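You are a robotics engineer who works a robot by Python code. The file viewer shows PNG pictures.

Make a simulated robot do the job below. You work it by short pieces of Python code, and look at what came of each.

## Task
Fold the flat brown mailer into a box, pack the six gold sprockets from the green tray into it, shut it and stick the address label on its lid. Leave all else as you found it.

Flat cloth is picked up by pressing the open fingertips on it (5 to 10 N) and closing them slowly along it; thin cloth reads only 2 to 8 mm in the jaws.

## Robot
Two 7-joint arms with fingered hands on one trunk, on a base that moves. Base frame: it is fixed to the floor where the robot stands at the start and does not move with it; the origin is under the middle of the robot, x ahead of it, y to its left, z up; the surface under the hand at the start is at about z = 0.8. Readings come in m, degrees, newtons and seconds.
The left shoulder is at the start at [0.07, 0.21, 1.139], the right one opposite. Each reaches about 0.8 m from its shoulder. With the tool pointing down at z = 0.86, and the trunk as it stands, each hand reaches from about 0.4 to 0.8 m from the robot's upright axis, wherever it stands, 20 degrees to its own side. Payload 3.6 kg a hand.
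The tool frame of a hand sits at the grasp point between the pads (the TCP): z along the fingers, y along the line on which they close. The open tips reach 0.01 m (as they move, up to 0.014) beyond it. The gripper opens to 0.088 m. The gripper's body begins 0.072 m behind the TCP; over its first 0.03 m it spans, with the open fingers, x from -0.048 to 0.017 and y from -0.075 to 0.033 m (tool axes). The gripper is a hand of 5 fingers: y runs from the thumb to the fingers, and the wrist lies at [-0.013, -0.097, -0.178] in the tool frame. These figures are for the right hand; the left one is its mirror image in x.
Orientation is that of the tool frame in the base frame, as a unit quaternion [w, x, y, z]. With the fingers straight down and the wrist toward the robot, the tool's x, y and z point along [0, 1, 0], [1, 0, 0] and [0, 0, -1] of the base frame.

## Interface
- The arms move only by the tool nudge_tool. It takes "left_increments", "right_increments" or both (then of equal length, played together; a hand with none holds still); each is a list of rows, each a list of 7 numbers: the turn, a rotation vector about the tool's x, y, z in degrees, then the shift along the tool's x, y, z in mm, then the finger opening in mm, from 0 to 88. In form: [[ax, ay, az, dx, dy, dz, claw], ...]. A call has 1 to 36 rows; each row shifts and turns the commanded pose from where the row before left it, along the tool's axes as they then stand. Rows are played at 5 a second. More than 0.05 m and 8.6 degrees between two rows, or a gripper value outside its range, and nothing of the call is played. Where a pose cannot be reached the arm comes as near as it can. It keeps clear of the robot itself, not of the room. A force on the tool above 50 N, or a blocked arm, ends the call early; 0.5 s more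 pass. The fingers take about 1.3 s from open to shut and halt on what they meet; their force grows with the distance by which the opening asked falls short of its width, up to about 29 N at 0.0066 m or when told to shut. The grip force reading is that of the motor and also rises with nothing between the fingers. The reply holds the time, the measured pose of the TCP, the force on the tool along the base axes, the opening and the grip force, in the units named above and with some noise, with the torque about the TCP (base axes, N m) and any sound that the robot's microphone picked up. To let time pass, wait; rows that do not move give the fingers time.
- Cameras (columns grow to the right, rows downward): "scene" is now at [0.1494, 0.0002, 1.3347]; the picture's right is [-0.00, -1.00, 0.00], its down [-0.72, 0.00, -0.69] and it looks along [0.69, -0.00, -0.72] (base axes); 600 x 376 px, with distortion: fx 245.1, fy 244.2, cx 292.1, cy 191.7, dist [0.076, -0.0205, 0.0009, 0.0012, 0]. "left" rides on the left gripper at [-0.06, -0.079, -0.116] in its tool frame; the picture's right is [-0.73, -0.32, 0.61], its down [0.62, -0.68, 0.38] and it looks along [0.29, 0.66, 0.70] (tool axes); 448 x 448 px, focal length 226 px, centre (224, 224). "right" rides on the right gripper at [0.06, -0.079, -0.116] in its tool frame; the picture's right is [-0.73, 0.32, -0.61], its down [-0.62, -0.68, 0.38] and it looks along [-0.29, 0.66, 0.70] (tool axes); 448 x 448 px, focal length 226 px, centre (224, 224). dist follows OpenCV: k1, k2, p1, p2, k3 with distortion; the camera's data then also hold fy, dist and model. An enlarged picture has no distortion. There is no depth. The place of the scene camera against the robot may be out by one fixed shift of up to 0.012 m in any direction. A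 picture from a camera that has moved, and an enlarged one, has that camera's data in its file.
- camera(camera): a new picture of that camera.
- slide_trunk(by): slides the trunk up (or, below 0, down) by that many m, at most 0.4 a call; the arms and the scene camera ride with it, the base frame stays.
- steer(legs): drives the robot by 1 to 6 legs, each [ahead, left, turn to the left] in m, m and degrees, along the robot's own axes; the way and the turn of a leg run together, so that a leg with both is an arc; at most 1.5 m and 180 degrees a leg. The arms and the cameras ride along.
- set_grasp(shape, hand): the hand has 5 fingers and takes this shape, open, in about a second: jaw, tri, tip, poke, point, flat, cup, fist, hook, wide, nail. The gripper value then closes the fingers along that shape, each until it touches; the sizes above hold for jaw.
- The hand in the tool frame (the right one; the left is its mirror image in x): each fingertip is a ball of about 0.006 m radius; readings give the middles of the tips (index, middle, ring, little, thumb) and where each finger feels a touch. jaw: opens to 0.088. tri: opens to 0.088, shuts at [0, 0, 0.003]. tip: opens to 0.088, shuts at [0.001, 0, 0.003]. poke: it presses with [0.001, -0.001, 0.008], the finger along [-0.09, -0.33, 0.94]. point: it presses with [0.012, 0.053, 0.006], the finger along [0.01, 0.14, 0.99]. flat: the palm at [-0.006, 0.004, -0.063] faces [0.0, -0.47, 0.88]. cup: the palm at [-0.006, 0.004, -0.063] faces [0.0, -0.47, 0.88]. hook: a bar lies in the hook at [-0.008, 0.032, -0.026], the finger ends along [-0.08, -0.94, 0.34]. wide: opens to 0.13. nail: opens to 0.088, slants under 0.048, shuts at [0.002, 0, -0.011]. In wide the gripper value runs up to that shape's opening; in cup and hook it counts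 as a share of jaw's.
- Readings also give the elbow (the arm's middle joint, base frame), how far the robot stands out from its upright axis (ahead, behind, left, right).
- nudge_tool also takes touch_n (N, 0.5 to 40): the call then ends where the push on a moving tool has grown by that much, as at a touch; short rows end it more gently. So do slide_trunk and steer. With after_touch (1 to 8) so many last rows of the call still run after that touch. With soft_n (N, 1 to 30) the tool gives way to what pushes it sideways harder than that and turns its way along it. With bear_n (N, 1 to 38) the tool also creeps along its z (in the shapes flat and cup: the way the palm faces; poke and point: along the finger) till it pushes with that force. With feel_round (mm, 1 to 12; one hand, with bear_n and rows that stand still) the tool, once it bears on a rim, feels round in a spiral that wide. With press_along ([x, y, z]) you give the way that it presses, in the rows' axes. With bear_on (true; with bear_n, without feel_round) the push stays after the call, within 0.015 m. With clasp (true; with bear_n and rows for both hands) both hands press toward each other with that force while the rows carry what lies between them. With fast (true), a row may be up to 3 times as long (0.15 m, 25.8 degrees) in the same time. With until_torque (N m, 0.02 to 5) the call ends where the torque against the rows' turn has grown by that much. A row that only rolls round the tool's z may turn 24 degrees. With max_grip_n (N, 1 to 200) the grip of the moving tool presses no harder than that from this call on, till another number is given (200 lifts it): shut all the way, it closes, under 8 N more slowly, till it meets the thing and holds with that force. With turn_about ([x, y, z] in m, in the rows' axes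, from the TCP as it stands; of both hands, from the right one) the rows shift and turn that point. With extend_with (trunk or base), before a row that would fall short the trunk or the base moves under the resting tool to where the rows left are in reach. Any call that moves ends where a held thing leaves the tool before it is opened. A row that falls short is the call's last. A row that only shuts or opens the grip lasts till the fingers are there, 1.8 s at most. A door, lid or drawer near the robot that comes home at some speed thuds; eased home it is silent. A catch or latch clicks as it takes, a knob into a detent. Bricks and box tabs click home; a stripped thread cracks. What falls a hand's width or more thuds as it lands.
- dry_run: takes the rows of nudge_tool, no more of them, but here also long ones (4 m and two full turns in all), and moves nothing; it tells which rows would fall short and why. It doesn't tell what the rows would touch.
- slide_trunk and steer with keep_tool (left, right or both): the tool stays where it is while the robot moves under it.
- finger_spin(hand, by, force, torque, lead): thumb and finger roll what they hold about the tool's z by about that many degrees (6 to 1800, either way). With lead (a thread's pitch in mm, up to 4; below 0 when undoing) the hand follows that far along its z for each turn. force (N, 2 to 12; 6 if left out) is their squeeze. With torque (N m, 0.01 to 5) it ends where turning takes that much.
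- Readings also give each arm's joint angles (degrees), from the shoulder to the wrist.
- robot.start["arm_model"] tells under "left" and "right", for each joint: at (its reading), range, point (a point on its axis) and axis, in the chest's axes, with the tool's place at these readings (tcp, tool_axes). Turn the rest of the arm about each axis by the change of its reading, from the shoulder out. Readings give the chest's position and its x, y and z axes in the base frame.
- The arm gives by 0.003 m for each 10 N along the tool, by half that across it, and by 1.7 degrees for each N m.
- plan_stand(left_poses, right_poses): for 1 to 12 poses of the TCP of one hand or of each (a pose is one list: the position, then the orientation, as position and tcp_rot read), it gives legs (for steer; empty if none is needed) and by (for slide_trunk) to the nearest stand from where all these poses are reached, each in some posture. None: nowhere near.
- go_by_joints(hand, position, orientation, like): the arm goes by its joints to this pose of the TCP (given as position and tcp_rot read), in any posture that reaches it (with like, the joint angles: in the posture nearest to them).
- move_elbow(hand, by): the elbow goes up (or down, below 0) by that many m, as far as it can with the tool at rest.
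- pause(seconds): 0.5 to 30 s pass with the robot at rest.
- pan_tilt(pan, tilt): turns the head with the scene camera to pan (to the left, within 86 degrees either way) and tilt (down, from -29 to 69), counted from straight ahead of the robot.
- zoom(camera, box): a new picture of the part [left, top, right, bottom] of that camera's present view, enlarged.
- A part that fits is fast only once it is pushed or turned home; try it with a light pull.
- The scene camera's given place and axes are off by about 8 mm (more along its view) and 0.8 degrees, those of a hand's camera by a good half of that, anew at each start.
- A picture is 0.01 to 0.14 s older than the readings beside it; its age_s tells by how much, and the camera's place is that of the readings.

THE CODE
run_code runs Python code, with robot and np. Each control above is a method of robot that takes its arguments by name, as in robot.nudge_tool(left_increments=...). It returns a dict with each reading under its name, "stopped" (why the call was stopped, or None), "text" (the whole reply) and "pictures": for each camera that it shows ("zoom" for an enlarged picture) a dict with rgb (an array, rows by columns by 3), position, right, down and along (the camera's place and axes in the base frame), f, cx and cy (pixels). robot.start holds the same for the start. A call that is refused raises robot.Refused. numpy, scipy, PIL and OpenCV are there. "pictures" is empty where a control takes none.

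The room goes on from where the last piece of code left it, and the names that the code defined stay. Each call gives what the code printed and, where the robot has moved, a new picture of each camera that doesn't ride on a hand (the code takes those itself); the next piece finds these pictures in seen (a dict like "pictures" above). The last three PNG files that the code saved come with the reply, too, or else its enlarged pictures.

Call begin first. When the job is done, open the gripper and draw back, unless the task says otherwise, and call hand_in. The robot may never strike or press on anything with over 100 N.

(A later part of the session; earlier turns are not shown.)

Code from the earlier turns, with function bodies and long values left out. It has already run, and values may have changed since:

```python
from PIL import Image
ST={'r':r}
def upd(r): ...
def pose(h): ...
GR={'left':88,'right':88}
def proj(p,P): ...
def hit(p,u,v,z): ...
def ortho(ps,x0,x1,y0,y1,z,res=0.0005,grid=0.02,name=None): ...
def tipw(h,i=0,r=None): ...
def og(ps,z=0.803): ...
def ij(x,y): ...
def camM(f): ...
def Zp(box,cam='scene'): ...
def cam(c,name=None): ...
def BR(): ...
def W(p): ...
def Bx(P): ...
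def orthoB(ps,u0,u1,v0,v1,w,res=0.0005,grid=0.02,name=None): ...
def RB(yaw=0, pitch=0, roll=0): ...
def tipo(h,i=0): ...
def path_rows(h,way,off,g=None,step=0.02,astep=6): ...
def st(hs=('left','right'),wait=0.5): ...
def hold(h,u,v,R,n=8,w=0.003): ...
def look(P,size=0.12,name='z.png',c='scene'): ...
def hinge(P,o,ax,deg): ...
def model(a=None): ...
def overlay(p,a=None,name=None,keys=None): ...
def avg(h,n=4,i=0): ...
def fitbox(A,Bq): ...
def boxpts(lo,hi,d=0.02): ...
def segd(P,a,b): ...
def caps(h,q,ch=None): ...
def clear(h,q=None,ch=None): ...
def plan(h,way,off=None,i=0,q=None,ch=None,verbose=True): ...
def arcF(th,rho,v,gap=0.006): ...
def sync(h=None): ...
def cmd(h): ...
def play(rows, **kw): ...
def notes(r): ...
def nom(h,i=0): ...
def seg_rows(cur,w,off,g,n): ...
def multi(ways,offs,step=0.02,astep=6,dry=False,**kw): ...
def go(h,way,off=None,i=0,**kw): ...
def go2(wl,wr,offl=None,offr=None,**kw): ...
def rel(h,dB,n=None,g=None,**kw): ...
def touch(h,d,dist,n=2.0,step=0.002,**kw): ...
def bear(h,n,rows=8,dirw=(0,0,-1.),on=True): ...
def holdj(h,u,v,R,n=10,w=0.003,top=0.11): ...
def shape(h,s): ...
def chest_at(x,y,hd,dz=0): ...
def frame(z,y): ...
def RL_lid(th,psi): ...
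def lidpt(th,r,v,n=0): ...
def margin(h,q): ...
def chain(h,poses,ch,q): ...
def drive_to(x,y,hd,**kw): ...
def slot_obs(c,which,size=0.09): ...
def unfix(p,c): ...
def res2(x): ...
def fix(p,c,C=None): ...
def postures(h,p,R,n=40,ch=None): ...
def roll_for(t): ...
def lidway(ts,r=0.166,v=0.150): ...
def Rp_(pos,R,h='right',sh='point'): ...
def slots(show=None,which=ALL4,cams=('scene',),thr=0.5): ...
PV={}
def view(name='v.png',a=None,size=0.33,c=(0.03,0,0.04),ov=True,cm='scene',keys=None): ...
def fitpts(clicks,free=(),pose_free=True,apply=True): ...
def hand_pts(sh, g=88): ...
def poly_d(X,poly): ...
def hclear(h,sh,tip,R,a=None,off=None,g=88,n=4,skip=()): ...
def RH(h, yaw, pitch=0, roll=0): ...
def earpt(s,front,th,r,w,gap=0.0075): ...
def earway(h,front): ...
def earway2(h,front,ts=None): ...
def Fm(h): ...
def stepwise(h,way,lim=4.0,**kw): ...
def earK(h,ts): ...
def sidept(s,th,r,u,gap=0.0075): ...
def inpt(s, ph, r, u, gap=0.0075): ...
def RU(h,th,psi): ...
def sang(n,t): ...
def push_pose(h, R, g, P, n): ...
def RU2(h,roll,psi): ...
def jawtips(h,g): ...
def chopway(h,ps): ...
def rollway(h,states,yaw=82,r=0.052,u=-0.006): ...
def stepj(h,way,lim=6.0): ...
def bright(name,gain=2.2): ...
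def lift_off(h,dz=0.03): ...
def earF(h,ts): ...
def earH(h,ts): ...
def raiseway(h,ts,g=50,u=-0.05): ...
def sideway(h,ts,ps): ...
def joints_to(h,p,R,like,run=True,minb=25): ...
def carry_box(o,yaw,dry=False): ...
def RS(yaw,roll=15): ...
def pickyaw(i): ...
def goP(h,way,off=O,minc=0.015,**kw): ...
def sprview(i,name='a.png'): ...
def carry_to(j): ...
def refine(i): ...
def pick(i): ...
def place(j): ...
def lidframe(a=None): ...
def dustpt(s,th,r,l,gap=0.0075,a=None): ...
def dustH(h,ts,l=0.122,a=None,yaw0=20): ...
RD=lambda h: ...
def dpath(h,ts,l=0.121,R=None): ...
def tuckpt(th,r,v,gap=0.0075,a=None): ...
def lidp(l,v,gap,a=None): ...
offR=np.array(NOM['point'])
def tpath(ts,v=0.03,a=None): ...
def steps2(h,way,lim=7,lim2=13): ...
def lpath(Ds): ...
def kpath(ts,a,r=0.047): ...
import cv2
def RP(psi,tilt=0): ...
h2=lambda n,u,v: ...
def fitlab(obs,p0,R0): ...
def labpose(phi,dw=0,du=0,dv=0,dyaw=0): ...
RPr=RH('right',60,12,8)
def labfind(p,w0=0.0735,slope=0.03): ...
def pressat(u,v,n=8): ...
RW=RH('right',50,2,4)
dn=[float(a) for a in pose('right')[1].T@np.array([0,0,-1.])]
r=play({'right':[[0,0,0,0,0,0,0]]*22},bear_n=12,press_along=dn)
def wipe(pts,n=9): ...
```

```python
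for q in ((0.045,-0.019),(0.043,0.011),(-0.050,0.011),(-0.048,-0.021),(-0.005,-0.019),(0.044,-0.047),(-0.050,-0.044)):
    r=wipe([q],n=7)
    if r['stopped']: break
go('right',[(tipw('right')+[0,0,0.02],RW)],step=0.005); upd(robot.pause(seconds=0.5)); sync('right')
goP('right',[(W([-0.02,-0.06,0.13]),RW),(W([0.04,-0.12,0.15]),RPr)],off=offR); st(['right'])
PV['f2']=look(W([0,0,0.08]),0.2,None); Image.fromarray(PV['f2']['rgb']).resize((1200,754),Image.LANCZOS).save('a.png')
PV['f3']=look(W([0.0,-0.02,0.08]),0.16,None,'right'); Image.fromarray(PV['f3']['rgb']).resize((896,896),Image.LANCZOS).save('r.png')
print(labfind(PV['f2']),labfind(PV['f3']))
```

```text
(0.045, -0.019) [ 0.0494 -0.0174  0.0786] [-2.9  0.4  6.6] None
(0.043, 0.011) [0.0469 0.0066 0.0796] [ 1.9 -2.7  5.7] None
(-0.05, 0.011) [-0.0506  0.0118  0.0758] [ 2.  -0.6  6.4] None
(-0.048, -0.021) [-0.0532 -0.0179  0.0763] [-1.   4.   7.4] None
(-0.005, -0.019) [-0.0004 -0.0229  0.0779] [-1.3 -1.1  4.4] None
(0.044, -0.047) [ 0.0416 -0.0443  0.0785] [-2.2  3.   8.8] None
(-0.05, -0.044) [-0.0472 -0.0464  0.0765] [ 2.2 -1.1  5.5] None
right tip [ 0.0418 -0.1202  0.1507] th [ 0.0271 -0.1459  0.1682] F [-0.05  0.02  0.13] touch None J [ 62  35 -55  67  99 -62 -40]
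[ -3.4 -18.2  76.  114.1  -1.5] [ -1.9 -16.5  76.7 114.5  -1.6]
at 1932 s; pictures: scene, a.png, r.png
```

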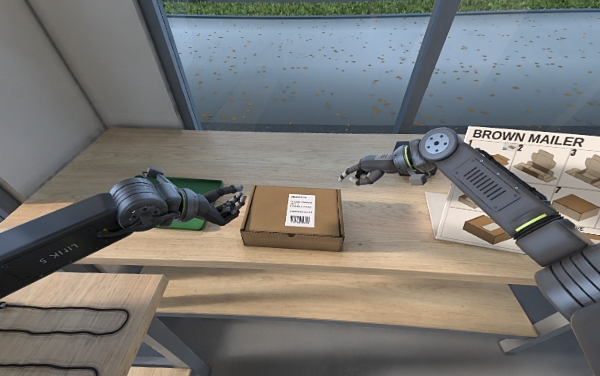

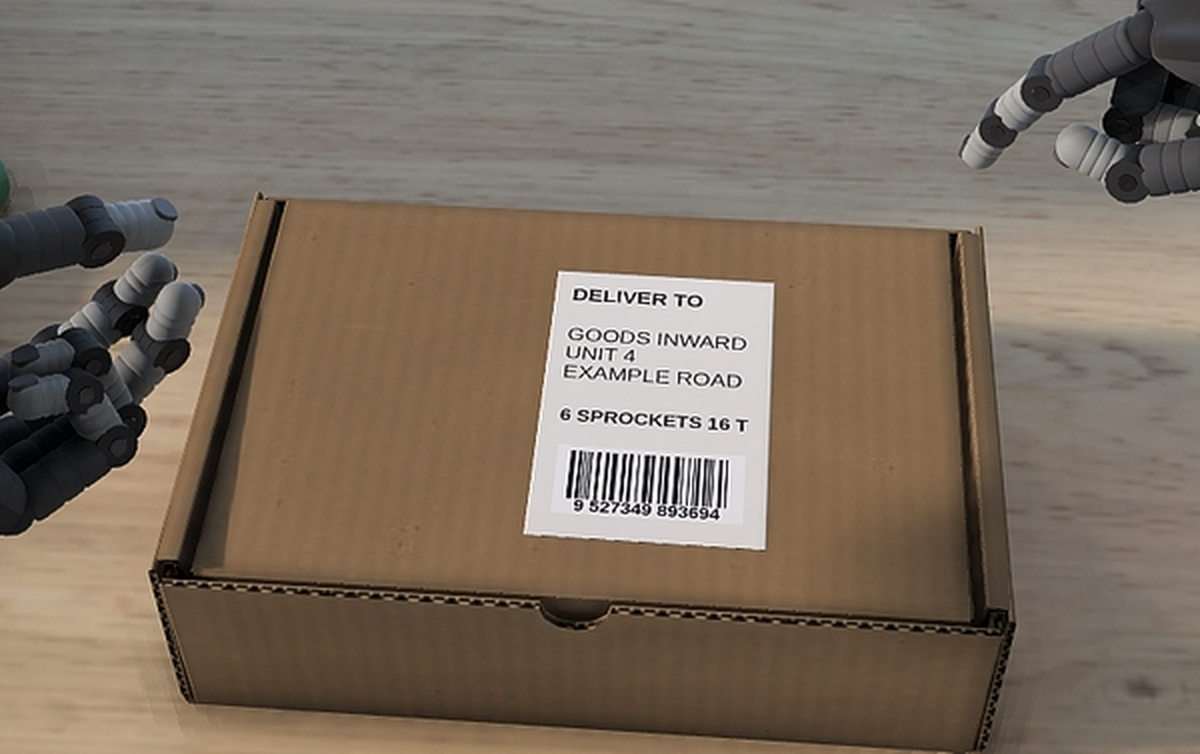

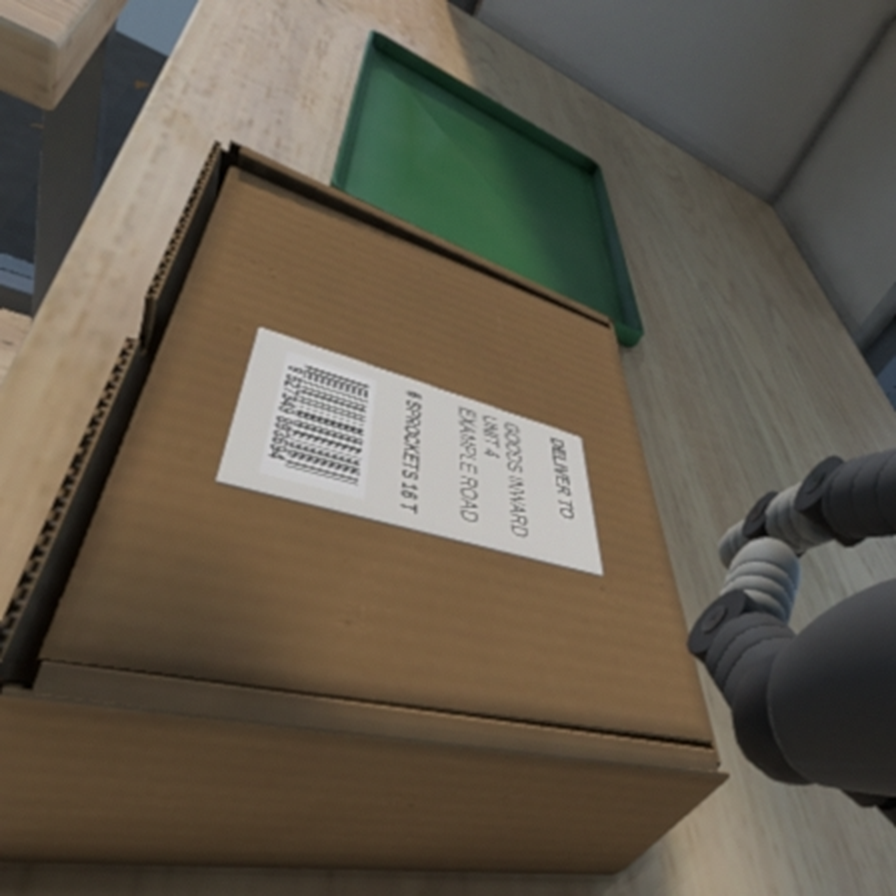

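```python
goP('right',[(W([-0.04,-0.17,0.26]),RH('right',40,10,8))],off=offR)
goP('left',[(W([-0.08,0.16,0.27]),RP(-48))])
shape('right','jaw'); shape('left','jaw')
upd(robot.slide_trunk(by=0.10)); sync()
upd(robot.pause(seconds=15)); st(); print(ST['r']['left_opening'],ST['r']['right_opening'],clear('left'),clear('right'))
f=cam('scene'); s0=fix(robot.start['pictures']['scene'],'scene')
A=ortho([s0],0.0,0.95,-0.7,0.95,0.8005,res=0.0016,grid=0.1,name='a.png')
Bm=ortho([f],0.0,0.95,-0.7,0.95,0.8005,res=0.0016,grid=0.1,name='b.png')
PV['f2']=look(W([0,0,0.06]),0.2,None); Image.fromarray(PV['f2']['rgb']).resize((1200,754),Image.LANCZOS).save('c.png'); print(labfind(PV['f2']))
```

```text
left tip [-0.0717  0.1648  0.3239] th [-0.077   0.162   0.4194] F [ 0.07  0.06 -0.17] touch None J [ 62  73 -60 120 -90  44  -5]
right tip [-0.0369 -0.173   0.3563] th [-0.1103 -0.2394  0.339 ] F [-0.21 -0.02  0.04] touch None J [ 68  61 -56 109  87 -59   8]
0.087 0.0832 [(0.332, 'palm', 'table'), (0.333, 'palm', 'bench'), (0.342, 'palm', 'tray')] [(0.273, 'palm', 'card'), (0.283, 'wrist', 'card'), (0.317, 'fore', 'card')]
[ -3.3 -18.4  76.1 114.2  -1.5]
at 1955 s; pictures: scene, a.png, b.png, c.png
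```

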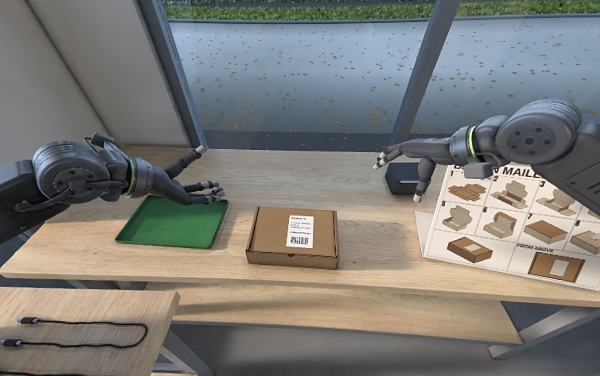

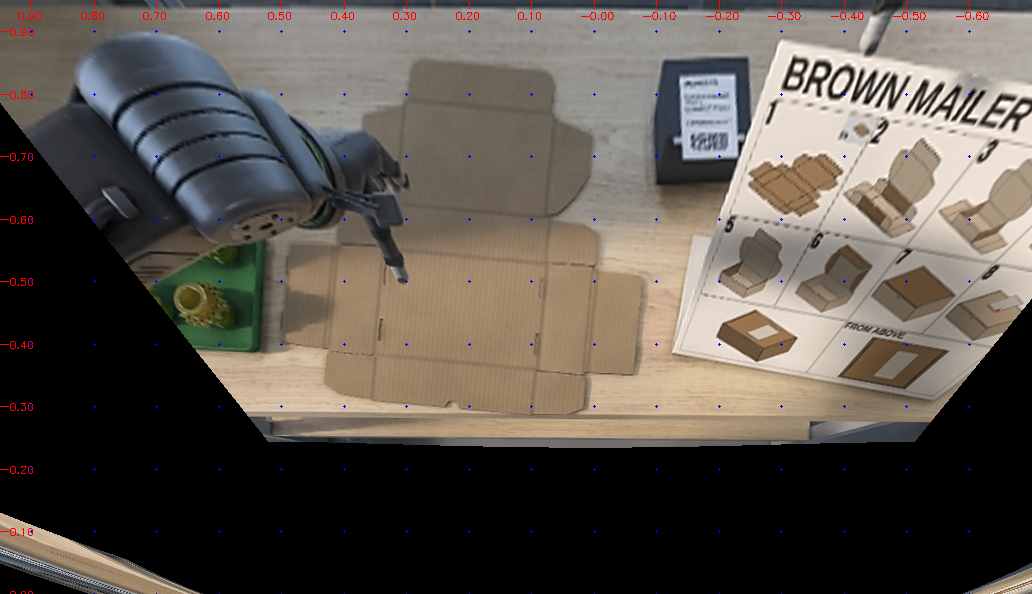

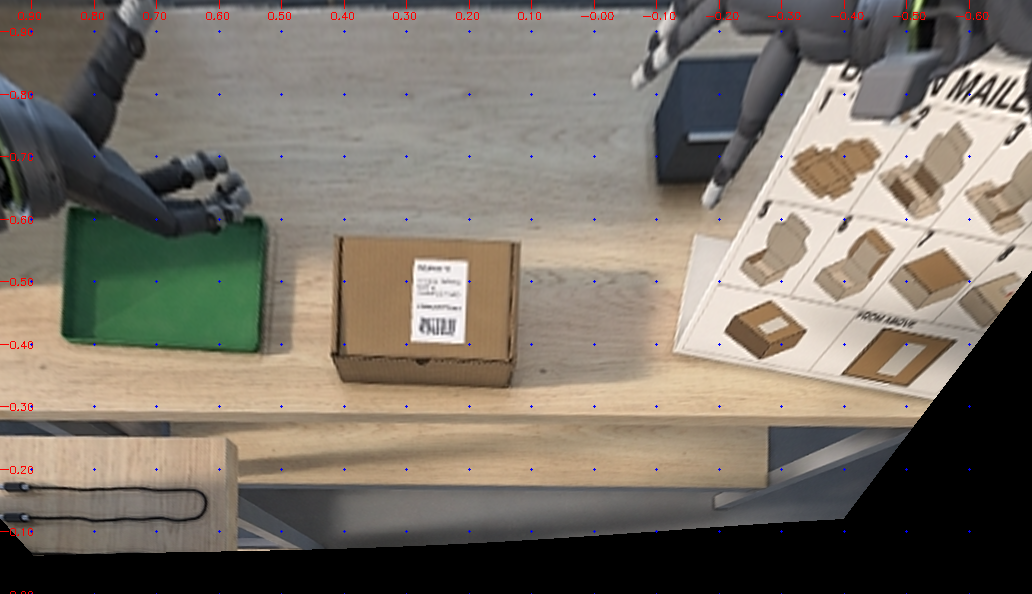

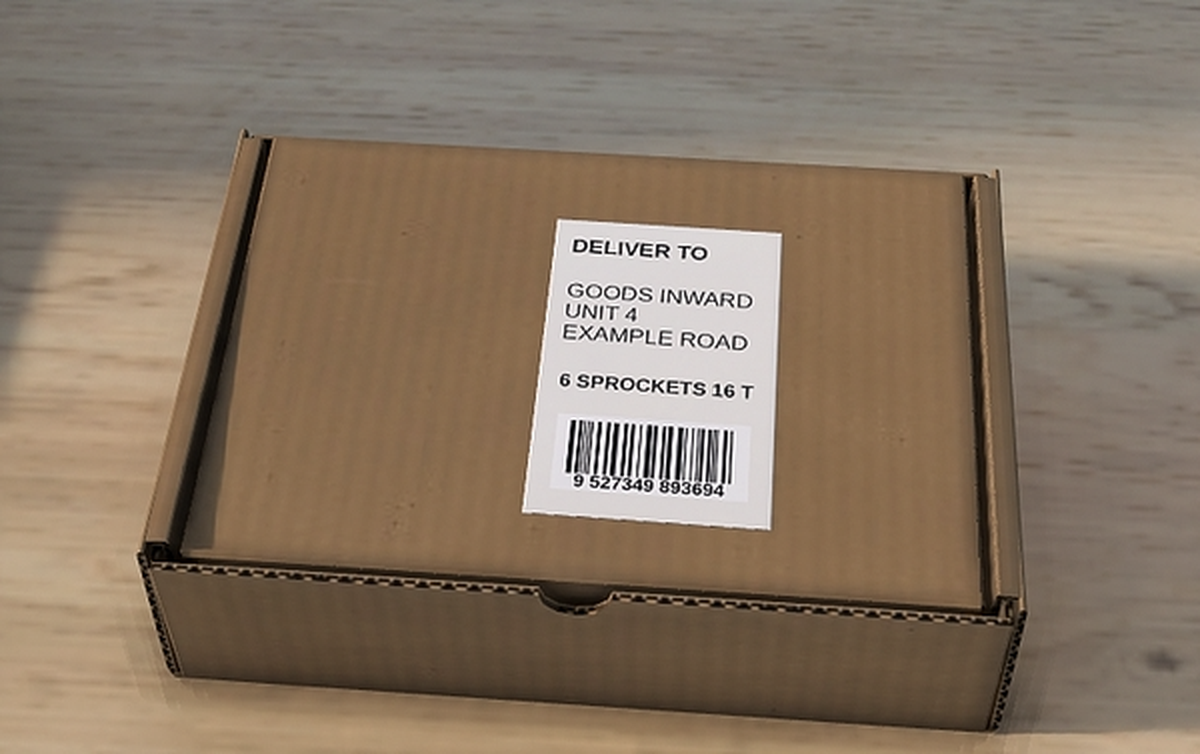

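Request:
hand_in()

```text
Handed in.
```

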